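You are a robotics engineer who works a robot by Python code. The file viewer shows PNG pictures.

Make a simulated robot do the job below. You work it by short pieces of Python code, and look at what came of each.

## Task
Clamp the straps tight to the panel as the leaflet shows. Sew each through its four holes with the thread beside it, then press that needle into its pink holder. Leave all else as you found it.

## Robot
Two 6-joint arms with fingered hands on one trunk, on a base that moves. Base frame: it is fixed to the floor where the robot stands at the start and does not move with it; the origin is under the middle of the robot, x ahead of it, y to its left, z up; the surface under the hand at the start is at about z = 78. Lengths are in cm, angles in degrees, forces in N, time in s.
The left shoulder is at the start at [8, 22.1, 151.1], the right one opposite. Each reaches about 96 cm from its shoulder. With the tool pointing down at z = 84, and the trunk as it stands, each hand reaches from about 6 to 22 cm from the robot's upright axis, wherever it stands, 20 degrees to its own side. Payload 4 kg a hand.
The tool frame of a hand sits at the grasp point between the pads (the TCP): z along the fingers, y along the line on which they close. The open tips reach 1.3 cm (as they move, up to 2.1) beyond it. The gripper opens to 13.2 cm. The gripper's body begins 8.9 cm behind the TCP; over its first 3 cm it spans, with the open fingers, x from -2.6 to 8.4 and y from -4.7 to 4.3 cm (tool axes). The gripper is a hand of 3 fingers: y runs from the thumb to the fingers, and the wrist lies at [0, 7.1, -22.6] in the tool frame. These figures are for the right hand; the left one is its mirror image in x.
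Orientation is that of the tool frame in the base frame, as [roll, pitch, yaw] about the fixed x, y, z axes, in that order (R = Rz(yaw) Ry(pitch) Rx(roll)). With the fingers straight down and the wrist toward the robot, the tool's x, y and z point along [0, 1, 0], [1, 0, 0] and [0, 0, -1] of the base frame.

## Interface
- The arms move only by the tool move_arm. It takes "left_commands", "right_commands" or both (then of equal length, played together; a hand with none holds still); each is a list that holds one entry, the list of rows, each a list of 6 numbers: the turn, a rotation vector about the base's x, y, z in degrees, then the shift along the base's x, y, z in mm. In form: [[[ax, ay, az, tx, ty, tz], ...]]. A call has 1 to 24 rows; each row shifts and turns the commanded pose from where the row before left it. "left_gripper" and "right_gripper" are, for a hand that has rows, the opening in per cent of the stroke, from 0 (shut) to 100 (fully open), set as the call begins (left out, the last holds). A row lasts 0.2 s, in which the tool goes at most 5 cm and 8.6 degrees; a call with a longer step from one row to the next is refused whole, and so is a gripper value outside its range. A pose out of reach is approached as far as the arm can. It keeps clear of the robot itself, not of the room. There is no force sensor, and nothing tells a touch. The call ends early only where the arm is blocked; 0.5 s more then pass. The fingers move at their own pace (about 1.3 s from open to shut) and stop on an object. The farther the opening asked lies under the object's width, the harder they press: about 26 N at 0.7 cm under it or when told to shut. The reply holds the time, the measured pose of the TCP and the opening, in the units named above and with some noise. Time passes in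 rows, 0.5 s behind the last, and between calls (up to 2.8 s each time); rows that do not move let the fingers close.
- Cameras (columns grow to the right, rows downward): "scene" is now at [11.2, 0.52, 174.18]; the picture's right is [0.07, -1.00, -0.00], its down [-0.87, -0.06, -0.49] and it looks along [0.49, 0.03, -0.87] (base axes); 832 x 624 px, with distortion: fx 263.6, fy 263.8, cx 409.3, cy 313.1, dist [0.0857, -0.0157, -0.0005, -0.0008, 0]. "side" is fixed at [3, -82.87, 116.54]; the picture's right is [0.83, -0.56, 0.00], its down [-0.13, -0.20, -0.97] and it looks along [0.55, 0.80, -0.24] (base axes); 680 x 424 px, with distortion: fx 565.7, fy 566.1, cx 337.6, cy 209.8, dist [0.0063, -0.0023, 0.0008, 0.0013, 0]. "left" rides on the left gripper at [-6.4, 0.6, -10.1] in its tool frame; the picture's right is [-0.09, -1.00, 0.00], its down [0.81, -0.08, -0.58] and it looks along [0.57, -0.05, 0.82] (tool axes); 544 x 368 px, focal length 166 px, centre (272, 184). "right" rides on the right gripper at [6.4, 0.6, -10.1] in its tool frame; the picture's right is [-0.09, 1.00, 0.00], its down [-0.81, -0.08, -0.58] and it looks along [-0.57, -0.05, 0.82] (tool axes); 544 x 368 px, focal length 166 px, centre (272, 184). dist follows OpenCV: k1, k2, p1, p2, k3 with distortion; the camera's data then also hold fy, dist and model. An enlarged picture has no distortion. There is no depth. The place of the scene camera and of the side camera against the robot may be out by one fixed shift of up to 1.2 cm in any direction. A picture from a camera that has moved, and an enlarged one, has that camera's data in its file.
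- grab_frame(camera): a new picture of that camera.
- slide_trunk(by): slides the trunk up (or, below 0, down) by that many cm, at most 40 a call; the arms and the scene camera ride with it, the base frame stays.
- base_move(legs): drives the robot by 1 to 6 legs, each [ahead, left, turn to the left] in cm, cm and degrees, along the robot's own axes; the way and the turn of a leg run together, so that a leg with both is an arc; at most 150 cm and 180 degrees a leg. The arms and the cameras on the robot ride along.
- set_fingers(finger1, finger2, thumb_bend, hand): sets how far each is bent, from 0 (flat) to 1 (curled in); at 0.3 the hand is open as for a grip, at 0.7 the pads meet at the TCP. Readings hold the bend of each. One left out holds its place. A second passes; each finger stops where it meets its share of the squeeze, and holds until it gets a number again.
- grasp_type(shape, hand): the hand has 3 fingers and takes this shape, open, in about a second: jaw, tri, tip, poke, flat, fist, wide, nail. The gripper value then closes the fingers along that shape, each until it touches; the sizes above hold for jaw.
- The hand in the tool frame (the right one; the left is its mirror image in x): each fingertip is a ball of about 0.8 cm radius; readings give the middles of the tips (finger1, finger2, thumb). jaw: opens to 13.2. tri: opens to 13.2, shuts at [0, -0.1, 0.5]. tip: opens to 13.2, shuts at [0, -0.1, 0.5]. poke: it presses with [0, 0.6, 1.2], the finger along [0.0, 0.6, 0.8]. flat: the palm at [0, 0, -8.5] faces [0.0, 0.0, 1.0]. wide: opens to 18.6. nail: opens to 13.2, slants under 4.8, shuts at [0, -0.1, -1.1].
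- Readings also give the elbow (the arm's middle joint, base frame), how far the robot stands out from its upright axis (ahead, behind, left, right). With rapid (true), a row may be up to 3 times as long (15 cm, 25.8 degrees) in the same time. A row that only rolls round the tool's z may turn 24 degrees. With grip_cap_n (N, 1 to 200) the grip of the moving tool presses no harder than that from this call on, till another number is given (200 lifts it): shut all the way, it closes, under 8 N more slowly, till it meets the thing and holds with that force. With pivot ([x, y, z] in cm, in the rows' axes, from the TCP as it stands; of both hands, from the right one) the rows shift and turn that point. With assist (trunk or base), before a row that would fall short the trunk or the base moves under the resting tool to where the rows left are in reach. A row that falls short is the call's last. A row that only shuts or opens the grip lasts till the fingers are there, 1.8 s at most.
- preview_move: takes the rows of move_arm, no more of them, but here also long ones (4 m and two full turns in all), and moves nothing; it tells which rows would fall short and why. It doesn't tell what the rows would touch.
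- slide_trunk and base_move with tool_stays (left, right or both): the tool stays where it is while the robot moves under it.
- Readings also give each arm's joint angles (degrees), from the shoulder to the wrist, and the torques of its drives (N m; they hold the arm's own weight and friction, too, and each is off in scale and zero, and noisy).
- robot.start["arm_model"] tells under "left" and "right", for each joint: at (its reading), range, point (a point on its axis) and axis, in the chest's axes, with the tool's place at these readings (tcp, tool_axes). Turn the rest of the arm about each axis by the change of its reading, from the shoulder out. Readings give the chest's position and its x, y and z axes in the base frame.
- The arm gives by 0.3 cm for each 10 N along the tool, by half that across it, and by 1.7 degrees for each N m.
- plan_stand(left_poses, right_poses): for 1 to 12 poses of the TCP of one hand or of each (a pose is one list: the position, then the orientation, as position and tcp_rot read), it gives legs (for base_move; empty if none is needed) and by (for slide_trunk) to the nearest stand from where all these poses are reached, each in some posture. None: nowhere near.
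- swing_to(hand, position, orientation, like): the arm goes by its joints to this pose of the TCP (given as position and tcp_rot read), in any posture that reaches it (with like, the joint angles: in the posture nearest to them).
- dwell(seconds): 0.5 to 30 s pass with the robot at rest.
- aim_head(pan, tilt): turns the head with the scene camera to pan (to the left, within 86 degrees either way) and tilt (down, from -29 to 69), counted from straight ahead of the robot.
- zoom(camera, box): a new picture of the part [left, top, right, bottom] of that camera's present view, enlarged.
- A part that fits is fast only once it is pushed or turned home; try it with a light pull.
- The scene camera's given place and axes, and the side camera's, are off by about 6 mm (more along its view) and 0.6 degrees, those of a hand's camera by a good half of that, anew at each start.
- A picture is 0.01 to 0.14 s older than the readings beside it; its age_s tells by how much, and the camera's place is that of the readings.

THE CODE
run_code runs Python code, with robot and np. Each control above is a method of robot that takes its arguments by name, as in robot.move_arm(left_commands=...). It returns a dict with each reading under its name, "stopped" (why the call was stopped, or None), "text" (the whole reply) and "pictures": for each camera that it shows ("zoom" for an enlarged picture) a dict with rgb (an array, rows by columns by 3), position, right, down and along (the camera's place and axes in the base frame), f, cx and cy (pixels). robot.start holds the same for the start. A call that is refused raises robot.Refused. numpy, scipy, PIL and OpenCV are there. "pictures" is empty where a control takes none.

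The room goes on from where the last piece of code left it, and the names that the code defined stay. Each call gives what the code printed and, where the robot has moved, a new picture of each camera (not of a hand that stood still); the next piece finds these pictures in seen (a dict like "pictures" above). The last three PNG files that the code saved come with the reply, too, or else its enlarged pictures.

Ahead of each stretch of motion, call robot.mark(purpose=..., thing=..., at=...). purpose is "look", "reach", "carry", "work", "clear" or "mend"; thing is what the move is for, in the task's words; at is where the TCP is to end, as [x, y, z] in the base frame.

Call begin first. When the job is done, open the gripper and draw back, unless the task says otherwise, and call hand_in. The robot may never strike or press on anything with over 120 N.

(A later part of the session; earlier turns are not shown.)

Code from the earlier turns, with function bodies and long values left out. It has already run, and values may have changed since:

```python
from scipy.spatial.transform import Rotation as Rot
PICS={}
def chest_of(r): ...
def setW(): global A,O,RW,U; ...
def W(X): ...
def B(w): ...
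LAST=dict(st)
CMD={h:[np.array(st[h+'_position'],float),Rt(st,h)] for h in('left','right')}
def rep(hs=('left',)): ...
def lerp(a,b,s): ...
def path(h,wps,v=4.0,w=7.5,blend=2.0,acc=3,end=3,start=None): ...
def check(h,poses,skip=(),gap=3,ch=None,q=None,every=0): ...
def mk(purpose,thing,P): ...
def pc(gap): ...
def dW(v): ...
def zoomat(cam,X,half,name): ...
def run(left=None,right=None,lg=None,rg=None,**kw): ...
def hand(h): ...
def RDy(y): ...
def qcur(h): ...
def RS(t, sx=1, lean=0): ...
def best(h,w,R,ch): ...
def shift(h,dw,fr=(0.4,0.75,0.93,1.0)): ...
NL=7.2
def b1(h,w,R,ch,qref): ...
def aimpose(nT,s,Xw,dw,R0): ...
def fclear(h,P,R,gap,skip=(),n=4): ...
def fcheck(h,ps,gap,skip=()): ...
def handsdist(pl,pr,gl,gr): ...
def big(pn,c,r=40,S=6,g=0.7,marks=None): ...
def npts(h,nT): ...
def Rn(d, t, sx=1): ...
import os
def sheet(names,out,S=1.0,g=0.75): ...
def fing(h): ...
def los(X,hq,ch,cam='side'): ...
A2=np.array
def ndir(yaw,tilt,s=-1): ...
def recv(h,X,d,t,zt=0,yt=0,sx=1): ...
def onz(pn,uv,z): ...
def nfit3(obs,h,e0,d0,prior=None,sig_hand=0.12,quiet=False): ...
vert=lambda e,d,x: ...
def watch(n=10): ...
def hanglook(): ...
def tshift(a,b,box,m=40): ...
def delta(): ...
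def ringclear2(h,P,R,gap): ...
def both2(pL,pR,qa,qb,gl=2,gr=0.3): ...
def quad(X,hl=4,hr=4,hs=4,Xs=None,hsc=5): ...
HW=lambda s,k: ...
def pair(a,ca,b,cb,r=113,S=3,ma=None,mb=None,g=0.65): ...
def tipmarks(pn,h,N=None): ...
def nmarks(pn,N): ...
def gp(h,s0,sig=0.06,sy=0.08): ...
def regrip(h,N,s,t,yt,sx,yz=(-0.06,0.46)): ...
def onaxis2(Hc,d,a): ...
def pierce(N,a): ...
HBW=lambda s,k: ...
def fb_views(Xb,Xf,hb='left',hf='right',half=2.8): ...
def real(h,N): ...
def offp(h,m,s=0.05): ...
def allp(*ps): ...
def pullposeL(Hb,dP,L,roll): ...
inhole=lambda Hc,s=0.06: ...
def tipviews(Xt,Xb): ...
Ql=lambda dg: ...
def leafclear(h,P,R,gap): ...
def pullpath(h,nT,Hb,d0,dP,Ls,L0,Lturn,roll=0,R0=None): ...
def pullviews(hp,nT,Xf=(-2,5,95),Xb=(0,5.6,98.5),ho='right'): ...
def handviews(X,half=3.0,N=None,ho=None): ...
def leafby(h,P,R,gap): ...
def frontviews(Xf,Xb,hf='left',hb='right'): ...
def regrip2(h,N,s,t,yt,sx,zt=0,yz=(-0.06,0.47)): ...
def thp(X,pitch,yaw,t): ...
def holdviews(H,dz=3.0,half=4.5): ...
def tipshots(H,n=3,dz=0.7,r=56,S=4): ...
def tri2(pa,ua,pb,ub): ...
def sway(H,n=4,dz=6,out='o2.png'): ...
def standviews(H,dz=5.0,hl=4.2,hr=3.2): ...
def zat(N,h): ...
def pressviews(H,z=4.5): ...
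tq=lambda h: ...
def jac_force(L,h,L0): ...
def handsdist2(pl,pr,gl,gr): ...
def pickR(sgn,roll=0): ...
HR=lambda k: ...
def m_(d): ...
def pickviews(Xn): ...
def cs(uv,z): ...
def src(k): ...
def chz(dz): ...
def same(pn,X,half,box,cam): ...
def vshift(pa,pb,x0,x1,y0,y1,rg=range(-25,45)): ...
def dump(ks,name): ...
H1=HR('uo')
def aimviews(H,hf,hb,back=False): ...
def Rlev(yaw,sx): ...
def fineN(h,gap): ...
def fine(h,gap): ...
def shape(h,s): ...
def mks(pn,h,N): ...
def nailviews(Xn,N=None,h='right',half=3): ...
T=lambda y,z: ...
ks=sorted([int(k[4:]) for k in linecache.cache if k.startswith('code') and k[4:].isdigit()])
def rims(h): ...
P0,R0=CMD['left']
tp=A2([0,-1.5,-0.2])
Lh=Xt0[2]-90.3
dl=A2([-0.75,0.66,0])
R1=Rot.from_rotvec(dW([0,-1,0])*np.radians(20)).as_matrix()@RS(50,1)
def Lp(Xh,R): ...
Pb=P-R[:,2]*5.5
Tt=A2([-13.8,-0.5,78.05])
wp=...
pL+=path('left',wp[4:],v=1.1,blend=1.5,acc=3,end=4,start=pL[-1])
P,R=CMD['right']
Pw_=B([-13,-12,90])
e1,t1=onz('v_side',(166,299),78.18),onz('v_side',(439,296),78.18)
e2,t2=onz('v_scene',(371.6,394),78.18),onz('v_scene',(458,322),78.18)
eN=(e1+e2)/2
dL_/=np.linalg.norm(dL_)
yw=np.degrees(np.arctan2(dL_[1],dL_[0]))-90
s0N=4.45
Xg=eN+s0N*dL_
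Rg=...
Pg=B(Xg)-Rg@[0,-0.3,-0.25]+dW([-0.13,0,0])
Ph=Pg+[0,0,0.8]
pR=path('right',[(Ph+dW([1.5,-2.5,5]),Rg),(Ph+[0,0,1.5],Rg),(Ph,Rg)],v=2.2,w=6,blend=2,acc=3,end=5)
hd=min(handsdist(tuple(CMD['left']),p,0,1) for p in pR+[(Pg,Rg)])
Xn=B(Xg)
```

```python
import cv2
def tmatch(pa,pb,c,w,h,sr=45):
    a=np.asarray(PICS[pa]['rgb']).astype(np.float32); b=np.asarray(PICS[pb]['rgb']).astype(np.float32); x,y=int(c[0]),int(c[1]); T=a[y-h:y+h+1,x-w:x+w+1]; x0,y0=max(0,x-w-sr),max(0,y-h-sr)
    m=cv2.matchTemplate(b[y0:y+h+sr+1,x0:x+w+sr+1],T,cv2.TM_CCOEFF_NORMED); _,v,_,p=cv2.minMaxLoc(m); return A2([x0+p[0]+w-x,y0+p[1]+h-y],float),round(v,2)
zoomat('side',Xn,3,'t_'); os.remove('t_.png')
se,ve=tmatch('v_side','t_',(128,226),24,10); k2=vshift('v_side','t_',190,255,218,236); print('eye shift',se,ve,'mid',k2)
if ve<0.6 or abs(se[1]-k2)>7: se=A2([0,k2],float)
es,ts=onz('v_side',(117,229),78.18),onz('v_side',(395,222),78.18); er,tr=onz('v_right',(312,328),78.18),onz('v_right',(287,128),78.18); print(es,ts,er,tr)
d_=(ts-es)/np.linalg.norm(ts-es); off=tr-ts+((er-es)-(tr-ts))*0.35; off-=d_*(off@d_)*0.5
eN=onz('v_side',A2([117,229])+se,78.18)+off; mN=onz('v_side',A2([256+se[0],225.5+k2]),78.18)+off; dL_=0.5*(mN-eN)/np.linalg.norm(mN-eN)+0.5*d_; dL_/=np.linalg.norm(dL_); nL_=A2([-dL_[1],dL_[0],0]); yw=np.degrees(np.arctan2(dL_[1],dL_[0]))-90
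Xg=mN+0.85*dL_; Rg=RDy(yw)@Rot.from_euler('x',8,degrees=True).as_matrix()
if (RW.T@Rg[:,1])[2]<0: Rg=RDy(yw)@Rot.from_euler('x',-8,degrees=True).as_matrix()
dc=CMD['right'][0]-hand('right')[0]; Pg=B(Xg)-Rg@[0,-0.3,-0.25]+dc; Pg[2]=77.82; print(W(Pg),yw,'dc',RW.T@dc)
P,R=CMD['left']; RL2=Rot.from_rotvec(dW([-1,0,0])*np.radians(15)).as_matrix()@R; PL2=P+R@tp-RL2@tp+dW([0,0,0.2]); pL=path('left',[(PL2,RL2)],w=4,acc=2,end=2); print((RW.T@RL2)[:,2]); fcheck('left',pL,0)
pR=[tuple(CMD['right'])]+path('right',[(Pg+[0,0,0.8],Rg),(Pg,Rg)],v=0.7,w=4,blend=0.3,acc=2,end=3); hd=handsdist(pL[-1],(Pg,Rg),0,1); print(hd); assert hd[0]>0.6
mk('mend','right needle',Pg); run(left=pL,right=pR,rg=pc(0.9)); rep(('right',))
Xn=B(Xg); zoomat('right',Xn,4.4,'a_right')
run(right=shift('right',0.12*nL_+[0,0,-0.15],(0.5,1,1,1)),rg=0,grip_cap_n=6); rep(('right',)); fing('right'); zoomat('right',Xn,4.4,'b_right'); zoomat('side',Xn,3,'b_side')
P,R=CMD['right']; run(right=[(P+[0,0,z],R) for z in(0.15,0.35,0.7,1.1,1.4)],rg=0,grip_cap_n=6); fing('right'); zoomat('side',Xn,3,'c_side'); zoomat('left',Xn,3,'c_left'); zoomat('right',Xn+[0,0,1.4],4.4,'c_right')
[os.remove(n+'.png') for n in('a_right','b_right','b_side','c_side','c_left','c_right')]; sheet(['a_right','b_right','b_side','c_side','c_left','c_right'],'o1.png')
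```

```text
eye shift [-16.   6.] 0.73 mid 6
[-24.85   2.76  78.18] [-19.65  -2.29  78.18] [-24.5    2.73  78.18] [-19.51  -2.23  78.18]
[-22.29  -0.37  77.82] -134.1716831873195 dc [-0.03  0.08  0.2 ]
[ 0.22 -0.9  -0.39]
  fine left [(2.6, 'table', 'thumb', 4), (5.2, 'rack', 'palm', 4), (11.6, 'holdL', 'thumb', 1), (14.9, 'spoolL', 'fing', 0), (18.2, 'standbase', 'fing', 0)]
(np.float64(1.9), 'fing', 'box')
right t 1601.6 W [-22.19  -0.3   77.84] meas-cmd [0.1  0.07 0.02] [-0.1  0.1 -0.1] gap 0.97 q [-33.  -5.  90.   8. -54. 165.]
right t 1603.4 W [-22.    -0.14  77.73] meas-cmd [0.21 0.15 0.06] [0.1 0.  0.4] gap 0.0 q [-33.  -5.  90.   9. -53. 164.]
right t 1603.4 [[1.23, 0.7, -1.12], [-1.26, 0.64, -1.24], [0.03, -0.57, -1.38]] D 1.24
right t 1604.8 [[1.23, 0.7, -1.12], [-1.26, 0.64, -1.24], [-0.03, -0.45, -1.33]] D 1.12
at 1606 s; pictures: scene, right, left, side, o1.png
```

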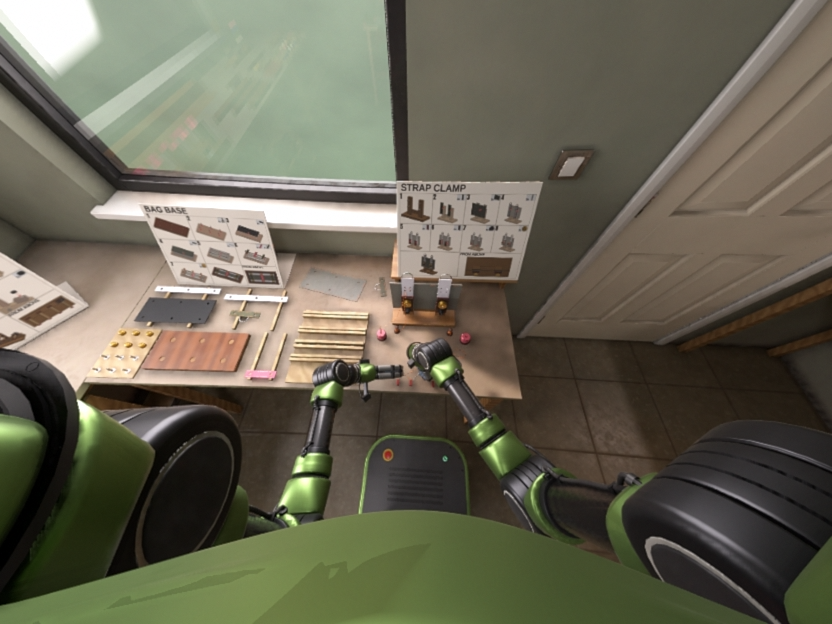

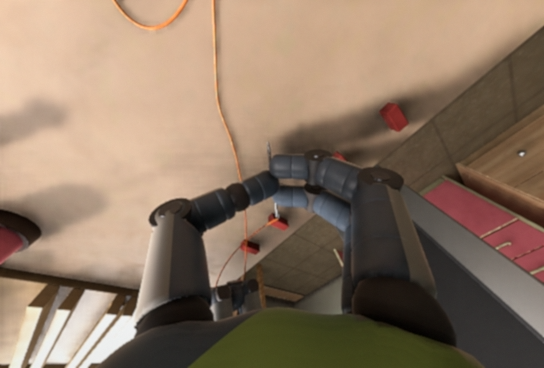

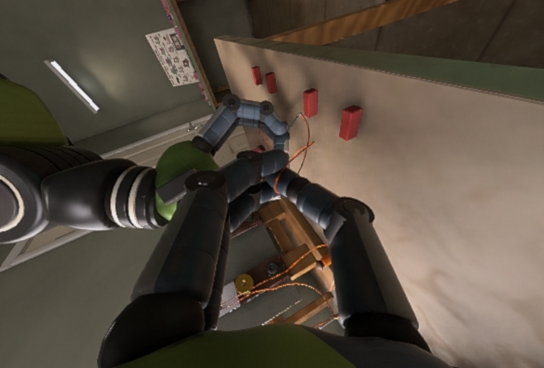

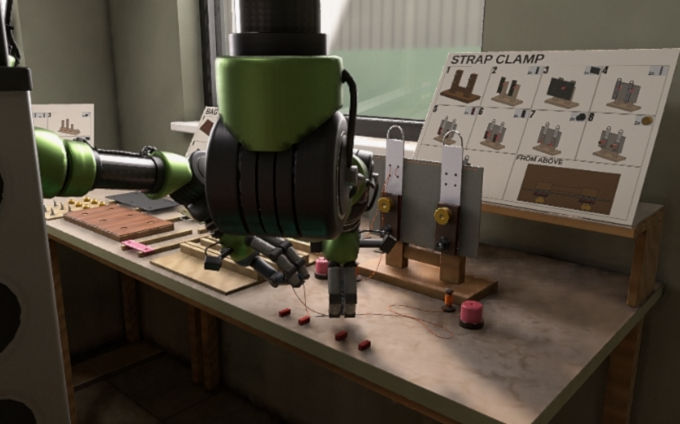

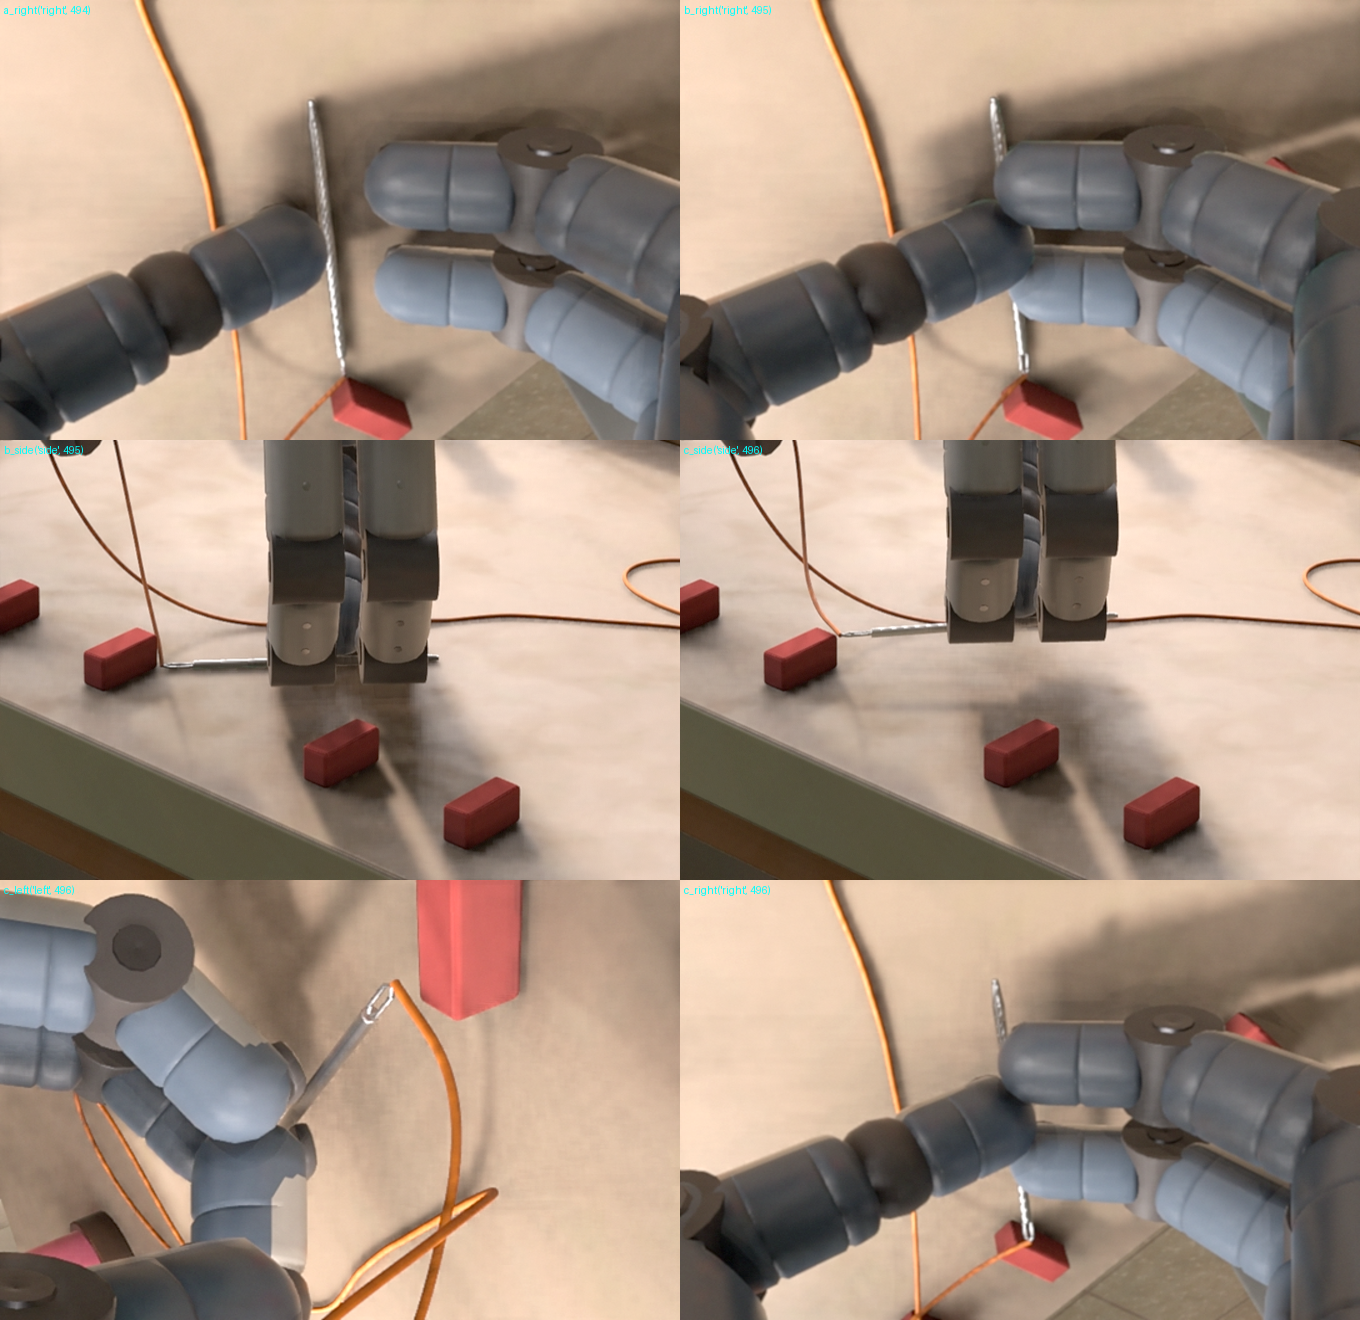

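```python
ch=chest_of(LAST); nR={'eT':A2([-4.9,-0.18,-0.08]),'dT':A2([1,0,-0.045])}; nR['dT']/=np.linalg.norm(nR['dT'])
dE=ndir(2,4,1); tipH=onaxis2(H1,dE,-5.0)
PRh,RRh=aimpose(nR,NL,tipH,dE,RW@Rn(dE,-78,1)); PLh,RLh=recv('left',tipH-(NL-1.25)*dE,dE,42,0,0,1); PLw=PLh-RLh[:,2]*2.3
print(best('right',W(PRh),RRh,ch),best('left',W(PLh),RLh,ch),handsdist2((PLh,RLh),(PRh,RRh),1.3,-0.5),handsdist2((PLh,RLh),(PRh,RRh),-0.2,-0.5))
if not best('left',W(PLh),RLh,ch) or best('left',W(PLh),RLh,ch)[0][0]<3 or not best('right',W(PRh),RRh,ch):
    for t in(42,48,54,60): P_,R_=recv('left',tipH-(NL-1.25)*dE,dE,t,0,0,1); print(t,best('left',W(P_),R_,ch),best('left',W(P_-R_[:,2]*2.3),R_,ch))
    raise SystemExit
P,R=CMD['right']; pR=[(P,R)]*7+path('right',[(P+[0,0,4],R),(PRh+dW([-3,0,-2]),lerp((P,R),(PRh,RRh),0.9)[1]),(PRh,RRh)],v=1.7,w=6,blend=4,acc=3,end=5); check('right',pR,gap=0); fcheck('right',pR[8:],-0.5)
P,R=CMD['left']; Rm=lerp((P,R),(PLw,RLh),0.3)[1]
pL=[(P,R)]*3+path('left',[(P+dW([0,4.5,0.8]),R),(B([-21,9.5,92]),Rm),(PLw+dW([-2,3.5,3]),RLh),(PLw,RLh)],v=1.5,w=5,blend=3,acc=2,end=5); check('left',pL,gap=4); fcheck('left',pL,4); print(len(pL),len(pR)); both2(pL,pR,qcur('left'),qcur('right'),4,0)
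```

```text
[(1, [10, 24, 42, 111, -114, 72]), (1, [10, 24, 42, -69, 114, -108])] [(6, [-26, 13, 100, 0, -109, -62])] (0.42, 'fing', 'fing') (0.09, 'fing', 'fing')
right 29 rows; ikerr 0.0 joint margin (np.float64(0.7), 28, array([  10.,   24.,   42.,  111., -114.,   72.])) max step 9 end q [  10.   24.   42.  111. -114.   72.] 
   clear [(-0.4, 'table', 'tip', 0), (3.0, 'nutR', 'tip', 27), (3.4, 'redR', 'tip', 28), (3.8, 'pan', 'finger', 28)]
  fine right [(2.7, 'nutR', 'hub', 19), (2.8, 'table', 'thumb', 0), (3.0, 'redR', 'hub', 20), (3.6, 'sR', 'hub', 20), (3.7, 'pan', 'hub', 20)]
left 29 rows; ikerr 0.0 joint margin (np.float64(-1.6), 23, array([ -21.,   10.,  112.,    1., -117.,  -67.])) max step 4 end q [ -24.   13.  104.    0. -112.  -64.] 
   clear [(1.8, 'table', 'tip', 0), (3.6, 'rack', 'finger', 5), (6.7, 'sL', 'box', 28), (8.0, 'sR', 'tip', 28)]
  fine left [(1.7, 'table', 'thumb', 0), (3.5, 'rack', 'thumb', 5), (5.7, 'sL', 'box', 28), (7.7, 'sR', 'box', 28), (8.1, 'nutR', 'thumb', 28)]
29 29
arms (np.float64(0.8), 'tip', 'finger') [2.7, 2.7, 2.7, 3.0, 3.9, 4.6, 4.4, 3.8, 3.2, 3.1, 3.6, 4.2, 4.7, 4.6, 4.4, 4.1, 3.8, 3.7, 3.5, 3.5, 3.4, 3.4, 3.3, 2.8, 2.0, 1.1, 0.8, 0.9, 0.9] 
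 hands [0.9, 0.9, 0.9, 1.5, 2.7, 3.9, 3.9, 3.3, 2.9, 2.9, 3.5, 4.1, 4.3, 4.1, 3.8, 3.5, 3.1, 2.9, 2.7, 2.6, 2.6, 2.6, 2.4, 1.9, 1.4, 1.2, 0.9, 0.8, 0.9]
at 1606 s; pictures: none, as the robot has not moved
```

```python
dH=ndir(-6,17,1); tipH=A2([-5.0,-6.9,99.3])
PRh,RRh=aimpose(nR,NL,tipH,dH,RW@Rn(dH,-78,1)); PLh,RLh=recv('left',tipH-(NL-1.25)*dH,dH,42,0,0,1); PLw=PLh-RLh[:,2]*2.3
P,R=CMD['right']; pR=[(P,R)]*7+path('right',[(P+[0,0,4],R),(PRh+dW([-3,0,-2.5]),lerp((P,R),(PRh,RRh),0.9)[1]),(PRh,RRh)],v=1.7,w=6,blend=4,acc=3,end=5); check('right',pR,gap=0); fcheck('right',pR[8:],-0.5)
P,R=CMD['left']; Rm=lerp((P,R),(PLw,RLh),0.3)[1]
pL=[(P,R)]*3+path('left',[(P+dW([0,4.5,0.8]),R),(B([-21,9.5,91]),Rm),(PLw+dW([-2,4,1]),RLh),(PLw,RLh)],v=1.4,w=5,blend=3,acc=2,end=5); check('left',pL,gap=3.5); both2(pL,pR,qcur('left'),qcur('right'),3.5,0)
mk('mend','right needle',PRh); n=max(len(pL),len(pR)); pL+=[pL[-1]]*(n-len(pL)); pR+=[pR[-1]]*(n-len(pR))
run(left=pL[:10],right=pR[:10],lg=pc(3.5),rg=0,grip_cap_n=6); zoomat('side',B([-22,5,81]),6,'a_side'); os.remove('a_side.png')
run(left=pL[10:],right=pR[10:],lg=pc(1.3),rg=0,grip_cap_n=6); rep(('left','right')); fing('right')
e,d=npts('right',nR); N={'e':e,'d':d,'off':{}}; Xh=e+2*d; quad(Xh,4,4,12,Xs=Xh+[0,0,-8],hsc=3); pair('v_left',(272,184),'v_right',(272,184),ma=nmarks('v_left',N),mb=mks('v_right','left',N))
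```

```text
right 29 rows; ikerr 0.0 joint margin (np.float64(3.5), 28, array([  10.,   18.,   52.,  111., -112.,   60.])) max step 10 end q [  10.   18.   52.  111. -112.   60.] 
   clear [(-0.4, 'table', 'tip', 0), (2.9, 'nutR', 'tip', 27), (3.1, 'redR', 'tip', 28), (3.4, 'sR', 'tip', 28)]
  fine right [(2.8, 'nutR', 'hub', 18), (2.8, 'redR', 'hub', 20), (2.9, 'table', 'thumb', 0), (3.1, 'sR', 'hub', 20), (3.4, 'pan', 'hub', 20)]
left 28 rows; ikerr 0.0 joint margin (np.float64(15.2), 23, array([ -21.,    4.,  113.,   -2., -100.,  -76.])) max step 3 end q [-24.   7. 108.  -3. -98. -73.] 
   clear [(1.9, 'table', 'finger', 0), (3.5, 'rack', 'finger', 6), (7.3, 'nutR', 'tip', 27), (7.4, 'sL', 'box', 27)]
arms (np.float64(0.4), 'tip', 'finger') [2.8, 2.8, 2.8, 3.2, 4.0, 4.7, 4.6, 4.0, 3.4, 3.3, 3.8, 4.3, 4.1, 3.8, 3.4, 3.1, 2.8, 2.6, 2.5, 2.5, 2.5, 2.4, 2.1, 1.5, 0.7, 0.4, 0.4, 0.6, 0.8] 
 hands [1.1, 1.1, 1.1, 1.6, 2.8, 3.9, 4.1, 3.6, 3.1, 3.1, 3.6, 3.9, 3.6, 3.2, 2.8, 2.4, 2.1, 1.8, 1.7, 1.7, 1.7, 1.7, 1.5, 1.1, 0.9, 0.6, 0.6, 0.8, 1.0]
left t 1614.4 W [-10.9   -4.72  99.6 ] meas-cmd [ 0.19 -0.21  0.02] [-0.2 -0.1  0.4] gap 1.25 q [-24.   6. 110.  -3. -98. -72.]
right t 1614.4 W [-6.97 -6.35 98.05] meas-cmd [ 0.13  0.07 -0.35] [-0.2 -0.   0.1] gap 0.0 q [  10.   17.   54.  111. -112.   60.]
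right t 1614.4 [[1.24, 0.2, -1.23], [-1.2, 0.38, -1.13], [-0.03, -0.41, -1.39]] D 0.70
at 1614 s; pictures: scene, right, left, side, o1.png, o2.png
```

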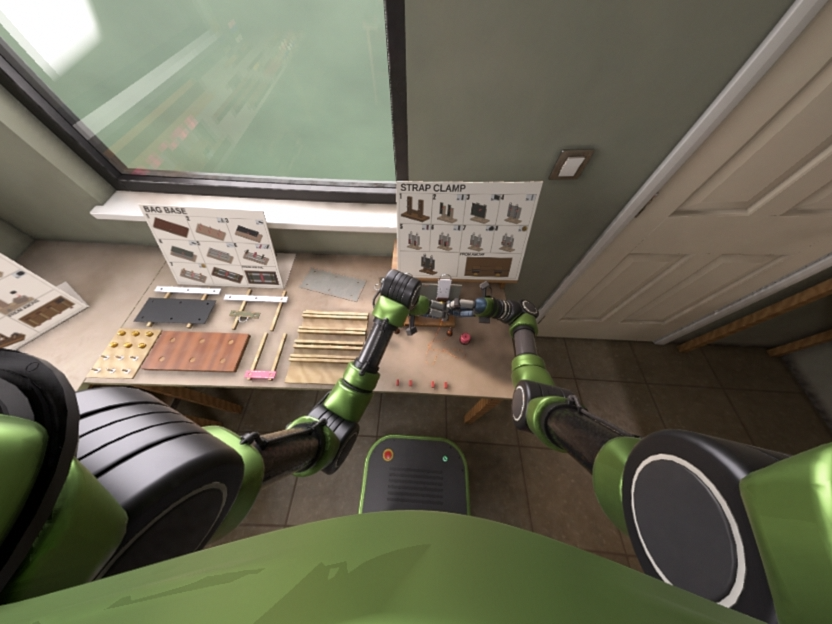

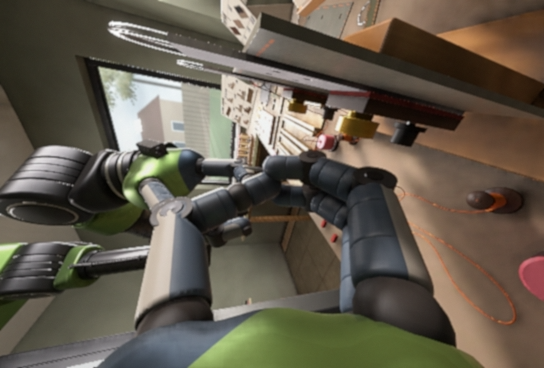

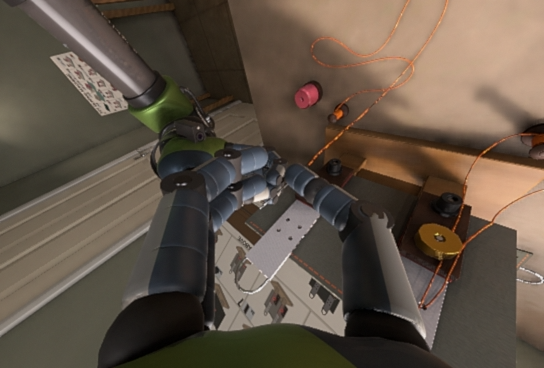

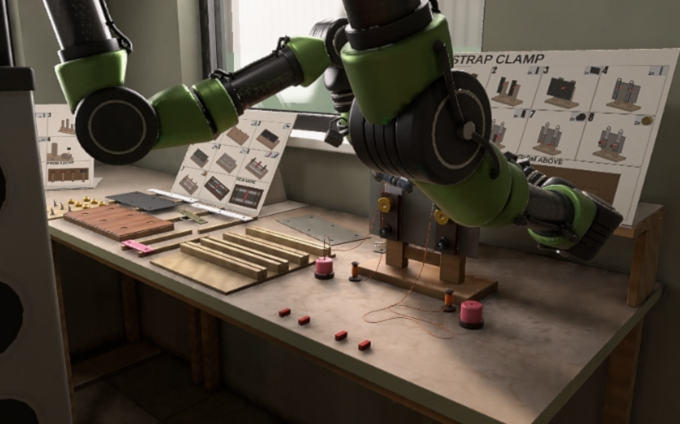

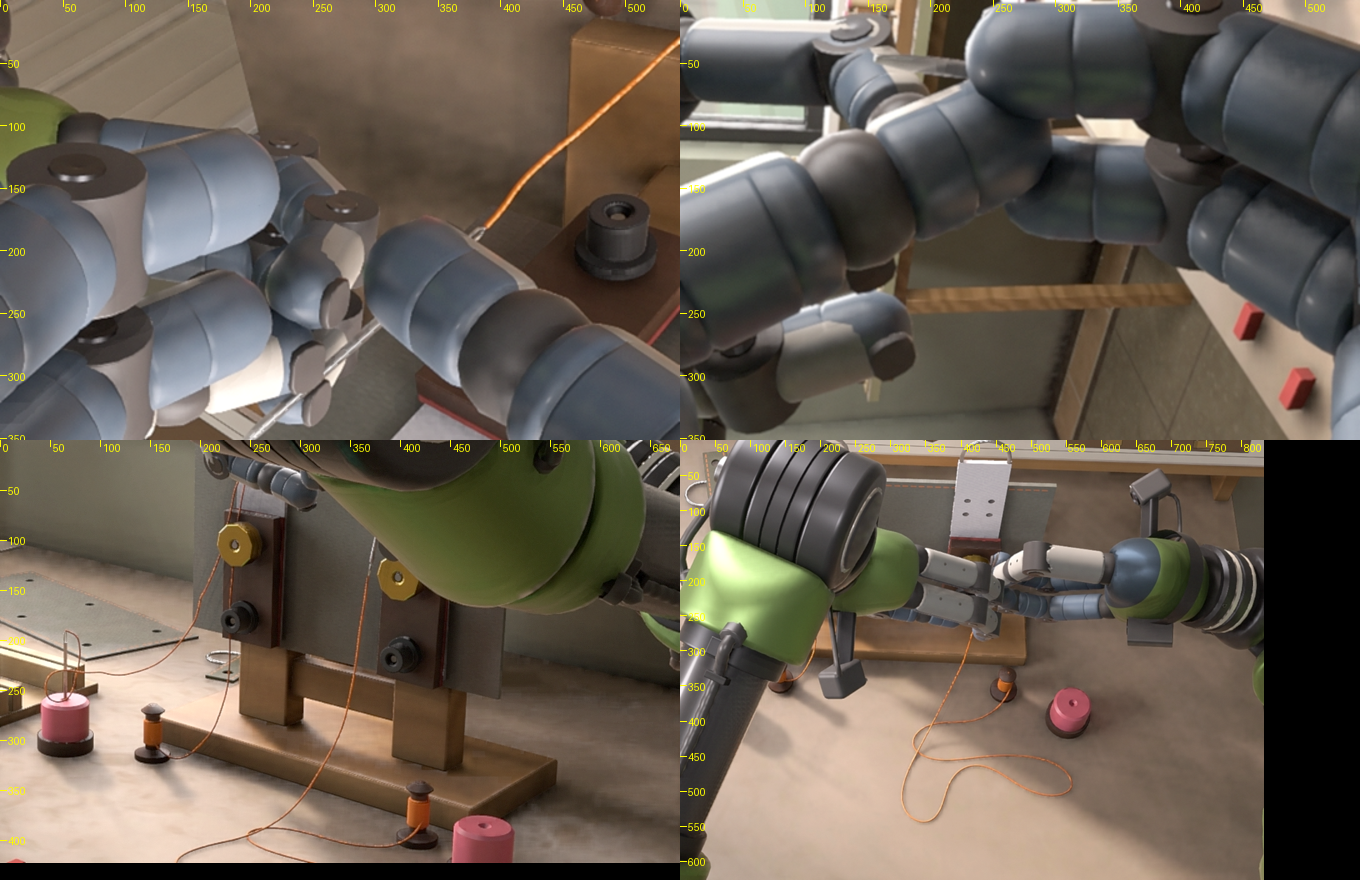

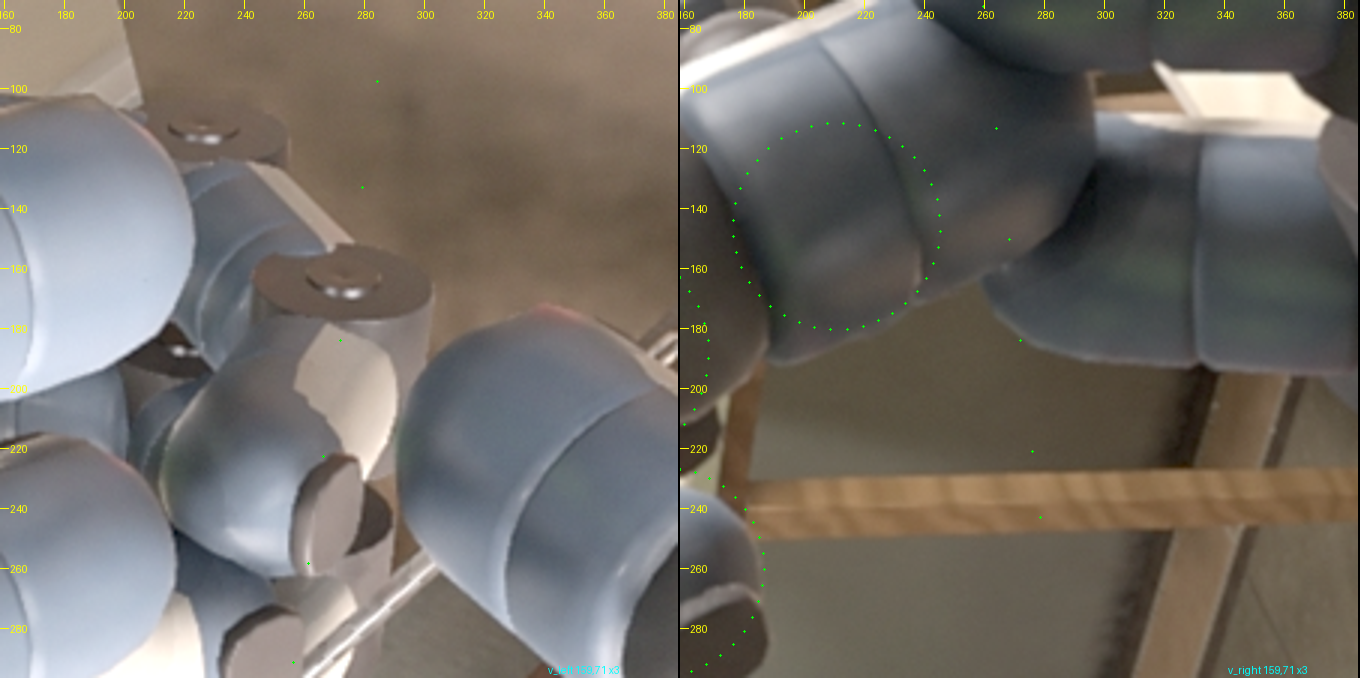

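```python
obs=[('v_left','eye',(388,183),2),('v_left','on',(283,273),1),('v_left','on',(220,332),1),('v_right','tip',(160,47),2),('v_right','on',(225,55),1.5),('v_side','eye',(369,130),2),('v_side','on',(373,105),1)]
N=nfit3(obs,['right'],B([-8.5,-5.5,93]),dW([0.5,0,0.85])); nR=dict(N['T']['right']); dw=RW.T@N['d']
P,R=hand('right'); ax=np.cross(R[:,0],N['d']); print('pivot axis',(RW.T@ax/np.linalg.norm(ax)).round(2),'pinch pt',[(s,(nR['eT']+s*nR['dT']).round(2).tolist()) for s in(5,5.5)])
for t in(45,60,75,90,105):
    Pg,Rg=regrip2('left',N,1.25,t,0,1,yz=(-0.07,0.5)); print(t,(RW.T@Rg)[:,2].round(2),b1('left',W(Pg),Rg,ch,qcur('left')),handsdist2((Pg,Rg),tuple(CMD['right']),1.6,-0.5),fclear('left',Pg,Rg,1.6,n=3))
Xh=N['e']+1.3*N['d']; print('los',[(c,los(W(Xh),[('right',qcur('right'),0)],ch,c)) for c in('side','scene')])
big('v_left',(283,240),r=113,S=3,marks=nmarks('v_left',N)).save('o1.png')
```

```text
eye [-7.15 -6.25 93.45] tip [ -6.28  -7.15 100.54] dir [0.121, -0.125, 0.985] 
  offs L [ 0.   -0.03  0.02] R [0.05 0.05 0.19] side [-0.01 -0.   -0.04] scene [0. 0. 0.] 
  res [-0.6 -0.5  1.2 -0.9 -0.4 -0.2  0.  -0.9  1.5 -0.4]
   right tool: s at thumb 3.99 (from tip 3.21) y,z there [ 0.97 -0.12] dir [0.402, -0.858, -0.319] sd [0.07 0.05 0.16]
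pivot axis [-0.02 -0.99 -0.12] pinch pt [(5, [0.41, 0.1, -0.44]), (5.5, [0.61, -0.32, -0.6])]
needle in tool [1. 0. 0.]
45 [-0.03 -0.99 -0.13] (71, [-8, 6, 73, -93, 42, -5]) (0.31, 'fing', 'fing') [(-0.5, 'nutL', 'palm'), (0.4, 'pan', 'thumb'), (0.4, 'redL', 'palm')]
needle in tool [ 1. -0.  0.]
60 [-0.28 -0.95 -0.09] (54, [-6, 17, 56, -92, 59, -10]) (0.68, 'fing', 'fing') [(-2.1, 'sL', 'palm'), (-1.8, 'pan', 'palm'), (-1.8, 'redL', 'palm')]
needle in tool [ 1. -0.  0.]
75 [-0.52 -0.85 -0.05] (19, [-6, 37, 21, -90, 74, -25]) (1.01, 'fing', 'fing') [(-3.6, 'gL', 'wrist'), (-3.4, 'pan', 'wrist'), (-3.2, 'sL', 'wrist')]
needle in tool [ 1.  0. -0.]
90 [-0.72 -0.69 -0.  ] None (0.91, 'thumb', 'fing') [(-2.5, 'pan', 'palm'), (-2.4, 'postL', 'wrist'), (-2.3, 'gL', 'palm')]
needle in tool [ 1. -0. -0.]
105 [-0.87 -0.48  0.04] None (0.57, 'thumb', 'fing') [(-7.1, 'leaflet', 'wrist'), (-4.1, 'shelf', 'wrist'), (-1.2, 'pan', 'thumb')]
los [('side', [('right', np.float64(-0.7), 'fore')]), ('scene', [('right', np.float64(-0.7), 'tip')])]
at 1614 s; pictures: o1.png
```

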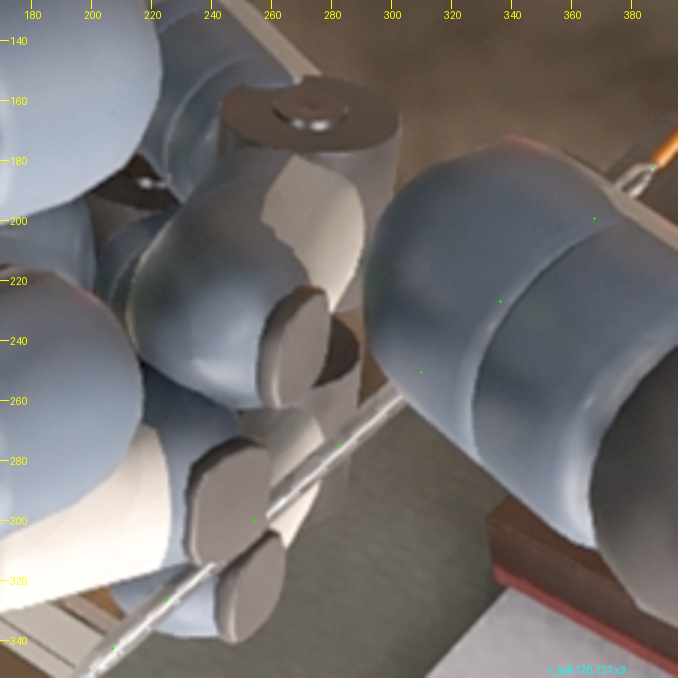

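```python
import io,contextlib
def quiet(f,*a,**k):
    with contextlib.redirect_stdout(io.StringIO()): return f(*a,**k)
for t in(0,10,20,30,38):
    Pg,Rg=quiet(regrip2,'left',N,1.25,t,0,1,yz=(-0.07,0.5)); print(t,(RW.T@Rg)[:,2].round(2),best('left',W(Pg),Rg,ch),handsdist2((Pg,Rg),tuple(CMD['right']),1.6,-0.5),fclear('left',Pg,Rg,1.6,n=3))
    pL=path('left',[(Pg-Rg[:,2]*3.5+[0,0,1],Rg),(Pg,Rg)],v=1.5,w=6,blend=1.5); check('left',pL,gap=1.6,every=5 if t==20 else 0)
```

```text
0 [ 0.68 -0.71 -0.18] [(57, [-34, -9, 90, -92, -28, -1])] (-0.66, 'fing', 'hub') [(1.8, 'nutR', 'thumb'), (3.1, 'redR', 'thumb'), (4.0, 'sR', 'thumb')]
left 15 rows; ikerr 0.0 joint margin (np.float64(18.6), 0, array([-24.,   5., 110.,  -4., -96., -73.])) max step 19 end q [-34. -10.  90. -92. -28.  -1.] 
   clear [(1.8, 'nutR', 'tip', 14), (3.2, 'redR', 'tip', 14), (4.1, 'sR', 'tip', 14), (5.0, 'nutL', 'finger', 12)]
10 [ 0.55 -0.82 -0.17] [(57, [-26, -9, 89, -93, -10, -1])] (-0.61, 'fing', 'fing') [(1.5, 'nutR', 'thumb'), (2.9, 'redR', 'thumb'), (3.8, 'pan', 'thumb')]
left 15 rows; ikerr 0.0 joint margin (np.float64(18.7), 0, array([-24.,   5., 110.,  -4., -96., -74.])) max step 39 end q [-26.  -9.  90. -92. -10.  -1.] 
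   clear [(1.6, 'nutR', 'tip', 14), (2.8, 'redR', 'tip', 14), (3.6, 'sR', 'tip', 14), (3.9, 'nutL', 'finger', 12)]
20 [ 0.39 -0.9  -0.17] [(59, [-19, -7, 87, -93, 7, -2])] (-0.35, 'fing', 'fing') [(1.4, 'nutR', 'thumb'), (2.5, 'redR', 'thumb'), (2.7, 'pan', 'thumb')]
   0 [-11.   -4.5  99.5] [-24.   5. 109.  -3. -96. -74.] [(7.5, 'nutR', 'tip'), (7.5, 'sL', 'box')]
   5 [-10.1  -3.7  98.2] [-22.  -6. 112.  -3. -62. -82.] [(5.9, 'nutR', 'tip'), (6.0, 'nutL', 'finger')]
   10 [-9.1 -2.9 96.8] [ -17.  -12.  101.   19.  -20. -111.] [(3.9, 'nutL', 'finger'), (4.3, 'redL', 'finger')]
   15 [-7.4 -5.8 94.7] [ -19.   -7.   88.   86.   -7. -181.] [(1.3, 'nutR', 'tip'), (2.1, 'redR', 'tip')]
left 16 rows; ikerr 0.0 joint margin (np.float64(-9.1), 15, array([ -19.,   -7.,   88.,   86.,   -7., -181.])) max step 35 end q [ -19.   -7.   88.   86.   -7. -181.] 
   clear [(1.3, 'nutR', 'tip', 15), (2.1, 'redR', 'tip', 15), (2.8, 'pan', 'finger', 15), (3.1, 'nutL', 'finger', 12)]
30 [ 0.23 -0.96 -0.15] [(63, [-13, -3, 83, -93, 22, -3])] (-0.08, 'fing', 'fing') [(1.1, 'nutR', 'thumb'), (1.7, 'pan', 'thumb'), (1.9, 'redR', 'thumb')]
left 16 rows; ikerr 0.0 joint margin (np.float64(-10.3), 15, array([ -13.,   -3.,   83.,   87.,  -22., -182.])) max step 20 end q [ -13.   -3.   83.   87.  -22. -182.] 
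   clear [(1.0, 'nutR', 'tip', 15), (1.6, 'redR', 'tip', 15), (1.7, 'pan', 'finger', 15), (2.1, 'redL', 'finger', 12)]
38 [ 0.09 -0.99 -0.14] [(67, [-10, 1, 78, -93, 33, -4])] (0.13, 'fing', 'fing') [(0.6, 'nutL', 'palm'), (0.8, 'nutR', 'thumb'), (0.9, 'pan', 'thumb')]
left 16 rows; ikerr 0.0 joint margin (np.float64(-11.5), 15, array([ -10.,    1.,   79.,   87.,  -34., -183.])) max step 16 end q [ -10.    1.   79.   87.  -34. -183.] 
   clear [(0.7, 'nutR', 'tip', 15), (0.8, 'nutL', 'palm', 15), (0.9, 'pan', 'finger', 14), (1.4, 'sL', 'finger', 12)]
at 1614 s; pictures: none, as the robot has not moved
```

```python
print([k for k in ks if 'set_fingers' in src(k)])
P0,R0=CMD['right']; e0=W(N['e'])
def cand(dv,t,yawR=0):
    Q=Rot.from_rotvec([0,0,np.radians(yawR)]).as_matrix(); X=B(e0+dv); Nn={'e':X,'d':Q@N['d'],'off':N['off']}; Pr,Rr=X+Q@(P0-N['e']),Q@R0
    dw=RW.T@Nn['d']; z=RW.T@Q@dW([np.cos(np.radians(t)),np.sin(np.radians(t)),0]); z-=dw*(z@dw); z/=np.linalg.norm(z); Rl=RW@A2([dw,np.cross(z,dw),z]).T
    return (X+1.25*Nn['d']-Rl@[0,-0.07,0.5],Rl),(Pr,Rr)
for dv in([-7,8,0],[-7,11,-1],[-5,11,-1],[-8,14,-1],[-7,11,-4],[-7,7,-4]):
    for t,yr in((-90,0),(-100,0),(-100,-15),(-112,-15)):
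        l,r=cand(A2(dv,float),t,yr); sl=[s for s in best('left',W(l[0]),l[1],ch) or [] if s[1][4]<0]; sr=b1('right',W(r[0]),r[1],ch,qcur('right'))
        if sl and sr and sl[0][0]>4: print(dv,t,yr,sl[0],sr,handsdist2(l,r,1.4,-0.5)[0],fclear('left',*l,1.6,n=2),[float(x[1]) for c in('side','scene') for x in los(e0+dv+[0,0,1.5],[('right',A2(sr[1],float),0)],ch,c)])
```

```text
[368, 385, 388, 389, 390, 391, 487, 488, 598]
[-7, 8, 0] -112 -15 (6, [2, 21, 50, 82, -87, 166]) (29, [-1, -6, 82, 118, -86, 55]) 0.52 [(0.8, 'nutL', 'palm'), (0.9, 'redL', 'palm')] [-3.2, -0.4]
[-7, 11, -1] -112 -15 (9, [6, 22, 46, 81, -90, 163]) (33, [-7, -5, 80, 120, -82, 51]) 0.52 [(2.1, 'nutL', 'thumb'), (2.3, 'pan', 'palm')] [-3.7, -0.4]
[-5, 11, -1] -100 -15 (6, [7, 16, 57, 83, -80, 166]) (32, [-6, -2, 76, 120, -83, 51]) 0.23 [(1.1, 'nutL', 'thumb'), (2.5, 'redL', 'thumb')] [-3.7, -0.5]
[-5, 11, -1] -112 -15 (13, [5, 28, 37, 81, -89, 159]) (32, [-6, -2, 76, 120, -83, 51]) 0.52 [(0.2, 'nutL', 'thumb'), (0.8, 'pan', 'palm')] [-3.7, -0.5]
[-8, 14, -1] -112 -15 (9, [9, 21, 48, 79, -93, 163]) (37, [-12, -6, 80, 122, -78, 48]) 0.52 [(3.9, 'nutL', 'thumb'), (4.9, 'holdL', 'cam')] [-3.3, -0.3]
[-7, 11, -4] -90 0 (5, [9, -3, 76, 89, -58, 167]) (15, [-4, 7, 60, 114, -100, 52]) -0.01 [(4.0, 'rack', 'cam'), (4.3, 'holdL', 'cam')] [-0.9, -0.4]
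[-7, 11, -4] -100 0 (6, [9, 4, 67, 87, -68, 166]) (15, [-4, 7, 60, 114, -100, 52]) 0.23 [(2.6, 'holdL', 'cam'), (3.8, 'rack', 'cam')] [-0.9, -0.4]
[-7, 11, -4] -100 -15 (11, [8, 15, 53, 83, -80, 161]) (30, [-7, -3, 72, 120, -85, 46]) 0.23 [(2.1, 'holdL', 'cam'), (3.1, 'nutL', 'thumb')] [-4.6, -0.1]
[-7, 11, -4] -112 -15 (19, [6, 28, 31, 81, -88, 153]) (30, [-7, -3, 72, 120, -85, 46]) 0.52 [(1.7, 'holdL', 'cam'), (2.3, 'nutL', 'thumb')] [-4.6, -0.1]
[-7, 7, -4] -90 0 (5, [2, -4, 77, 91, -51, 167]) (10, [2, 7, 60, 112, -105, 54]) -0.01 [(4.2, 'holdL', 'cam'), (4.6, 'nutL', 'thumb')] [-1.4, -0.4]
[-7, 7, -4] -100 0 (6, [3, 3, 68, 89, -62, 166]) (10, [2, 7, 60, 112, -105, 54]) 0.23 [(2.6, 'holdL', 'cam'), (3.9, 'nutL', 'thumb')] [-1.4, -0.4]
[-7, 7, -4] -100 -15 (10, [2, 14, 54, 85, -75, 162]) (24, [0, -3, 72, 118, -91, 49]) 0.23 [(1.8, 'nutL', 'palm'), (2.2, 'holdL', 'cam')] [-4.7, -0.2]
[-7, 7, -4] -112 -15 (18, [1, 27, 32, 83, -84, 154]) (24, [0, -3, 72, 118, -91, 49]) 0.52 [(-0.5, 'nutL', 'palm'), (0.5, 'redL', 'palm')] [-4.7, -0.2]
at 1614 s; pictures: none, as the robot has not moved
```

```python
def RDr(yw,roll=8):
    R=RDy(yw)@Rot.from_euler('x',roll,degrees=True).as_matrix()
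    return R if (RW.T@R[:,1])[2]>=0 else RDy(yw)@Rot.from_euler('x',-roll,degrees=True).as_matrix()
for yw in(-45,-60,-75,-90): print(yw,b1('right',A2([-16.5,2.5,77.8]),RDr(yw),ch,qcur('right')),b1('right',A2([-16.5,2.5,84]),RDr(yw),ch,qcur('right')))
Rd=RDr(-125); Pd=B([-15.5,2.5,78.25]); P,R=CMD['right']
pR=[(P,R)]*3+path('right',[(B([-12,-3,93]),lerp((P,R),(Pd,Rd),0.45)[1]),(Pd+[0,0,5],Rd),(Pd+[0,0,2.2],Rd)],v=1.5,w=6,blend=3,acc=3,end=2); pR+=path('right',[(Pd,Rd)],v=0.6,acc=1,end=3,start=pR[-1]); check('right',pR,gap=0,skip=('table',)); fcheck('right',pR,-0.5,skip=('table',))
P,R=CMD['left']; pL=path('left',[(P-R[:,2]*3,R),(B([-14,8,102]),R),(B([-15,14,99]),RS(58,1,-10))],v=2.2,w=5,blend=3,acc=2,end=4); check('left',pL,gap=1.3); both2(pL,pR,qcur('left'),qcur('right'),1.3,0)
hd=min(handsdist(pL[min(i,len(pL)-1)],pR[i],1.3,0)[0] for i in range(2,len(pR))); assert hd>0.8
mk('mend','right needle',Pd); run(left=pL,right=pR,rg=0,grip_cap_n=6); fing('right'); Xn=B([-17,2,78.3]); zoomat('side',Xn,3.5,'a_side'); os.remove('a_side.png')
run(right=[(Pd,Rd)]*4+[(Pd+[0,0,z],Rd) for z in(0.3,0.9,1.6,2.0)],rg=pc(2.0)); quad(Xn,5,6,3.5,hsc=4); sheet(['a_side'],'o3.png')
```

```text
-45 (24, [-28, 13, 68, 31, -91, 71]) (14, [-28, 11, 81, 31, -101, 77])
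-60 (31, [-28, 11, 71, 32, -84, 84]) (22, [-28, 9, 83, 32, -93, 90])
-75 (39, [-28, 9, 73, 32, -76, 97]) (29, [-28, 8, 85, 31, -86, 103])
-90 (46, [-29, 8, 75, 30, -69, 111]) (37, [-29, 6, 87, 28, -78, 117])
right 27 rows; ikerr 0.0 joint margin (np.float64(3.7), 0, array([  10.,   18.,   53.,  111., -111.,   60.])) max step 8 end q [-31.   6.  78.  15. -55. 150.] 
   clear [(2.8, 'nutR', 'tip', 3), (3.2, 'redR', 'tip', 0), (3.4, 'sR', 'tip', 0), (4.1, 'spoolL', 'finger', 26)]
  fine right [(2.6, 'nutR', 'hub', 4), (2.8, 'redR', 'hub', 0), (3.1, 'sR', 'hub', 0), (3.4, 'pan', 'hub', 0), (3.7, 'gR', 'hub', 0)]
left 13 rows; ikerr 0.0 joint margin (np.float64(9.4), 12, array([  11.,   -3.,  114.,   19., -106.,  -87.])) max step 5 end q [  11.   -3.  114.   19. -106.  -87.] 
   clear [(7.8, 'sL', 'box', 0), (8.4, 'nutR', 'tip', 0), (8.5, 'sR', 'tip', 0), (9.0, 'pan', 'finger', 1)]
arms (np.float64(1.3), 'tip', 'tip') [1.3, 2.9, 4.8, 6.4, 7.9, 9.2, 10.5, 11.5, 12.2, 12.5, 12.5, 12.1, 11.5, 10.8, 10.3, 9.8, 8.3, 7.0, 5.7, 4.8, 5.3, 5.8, 6.1, 6.3, 6.4, 6.5, 6.6] 
 hands [1.9, 3.5, 5.5, 7.2, 8.7, 9.7, 10.6, 11.5, 11.8, 12.0, 11.8, 11.4, 10.7, 10.0, 9.6, 9.5, 8.2, 6.9, 6.2, 5.4, 5.5, 5.7, 6.0, 6.1, 6.2, 6.3, 6.4]
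right t 1621.0 [[1.24, 0.2, -1.23], [-1.2, 0.38, -1.13], [-0.03, -0.41, -1.39]] D 0.70
at 1625 s; pictures: scene, right, left, side, o1.png, o3.png
```

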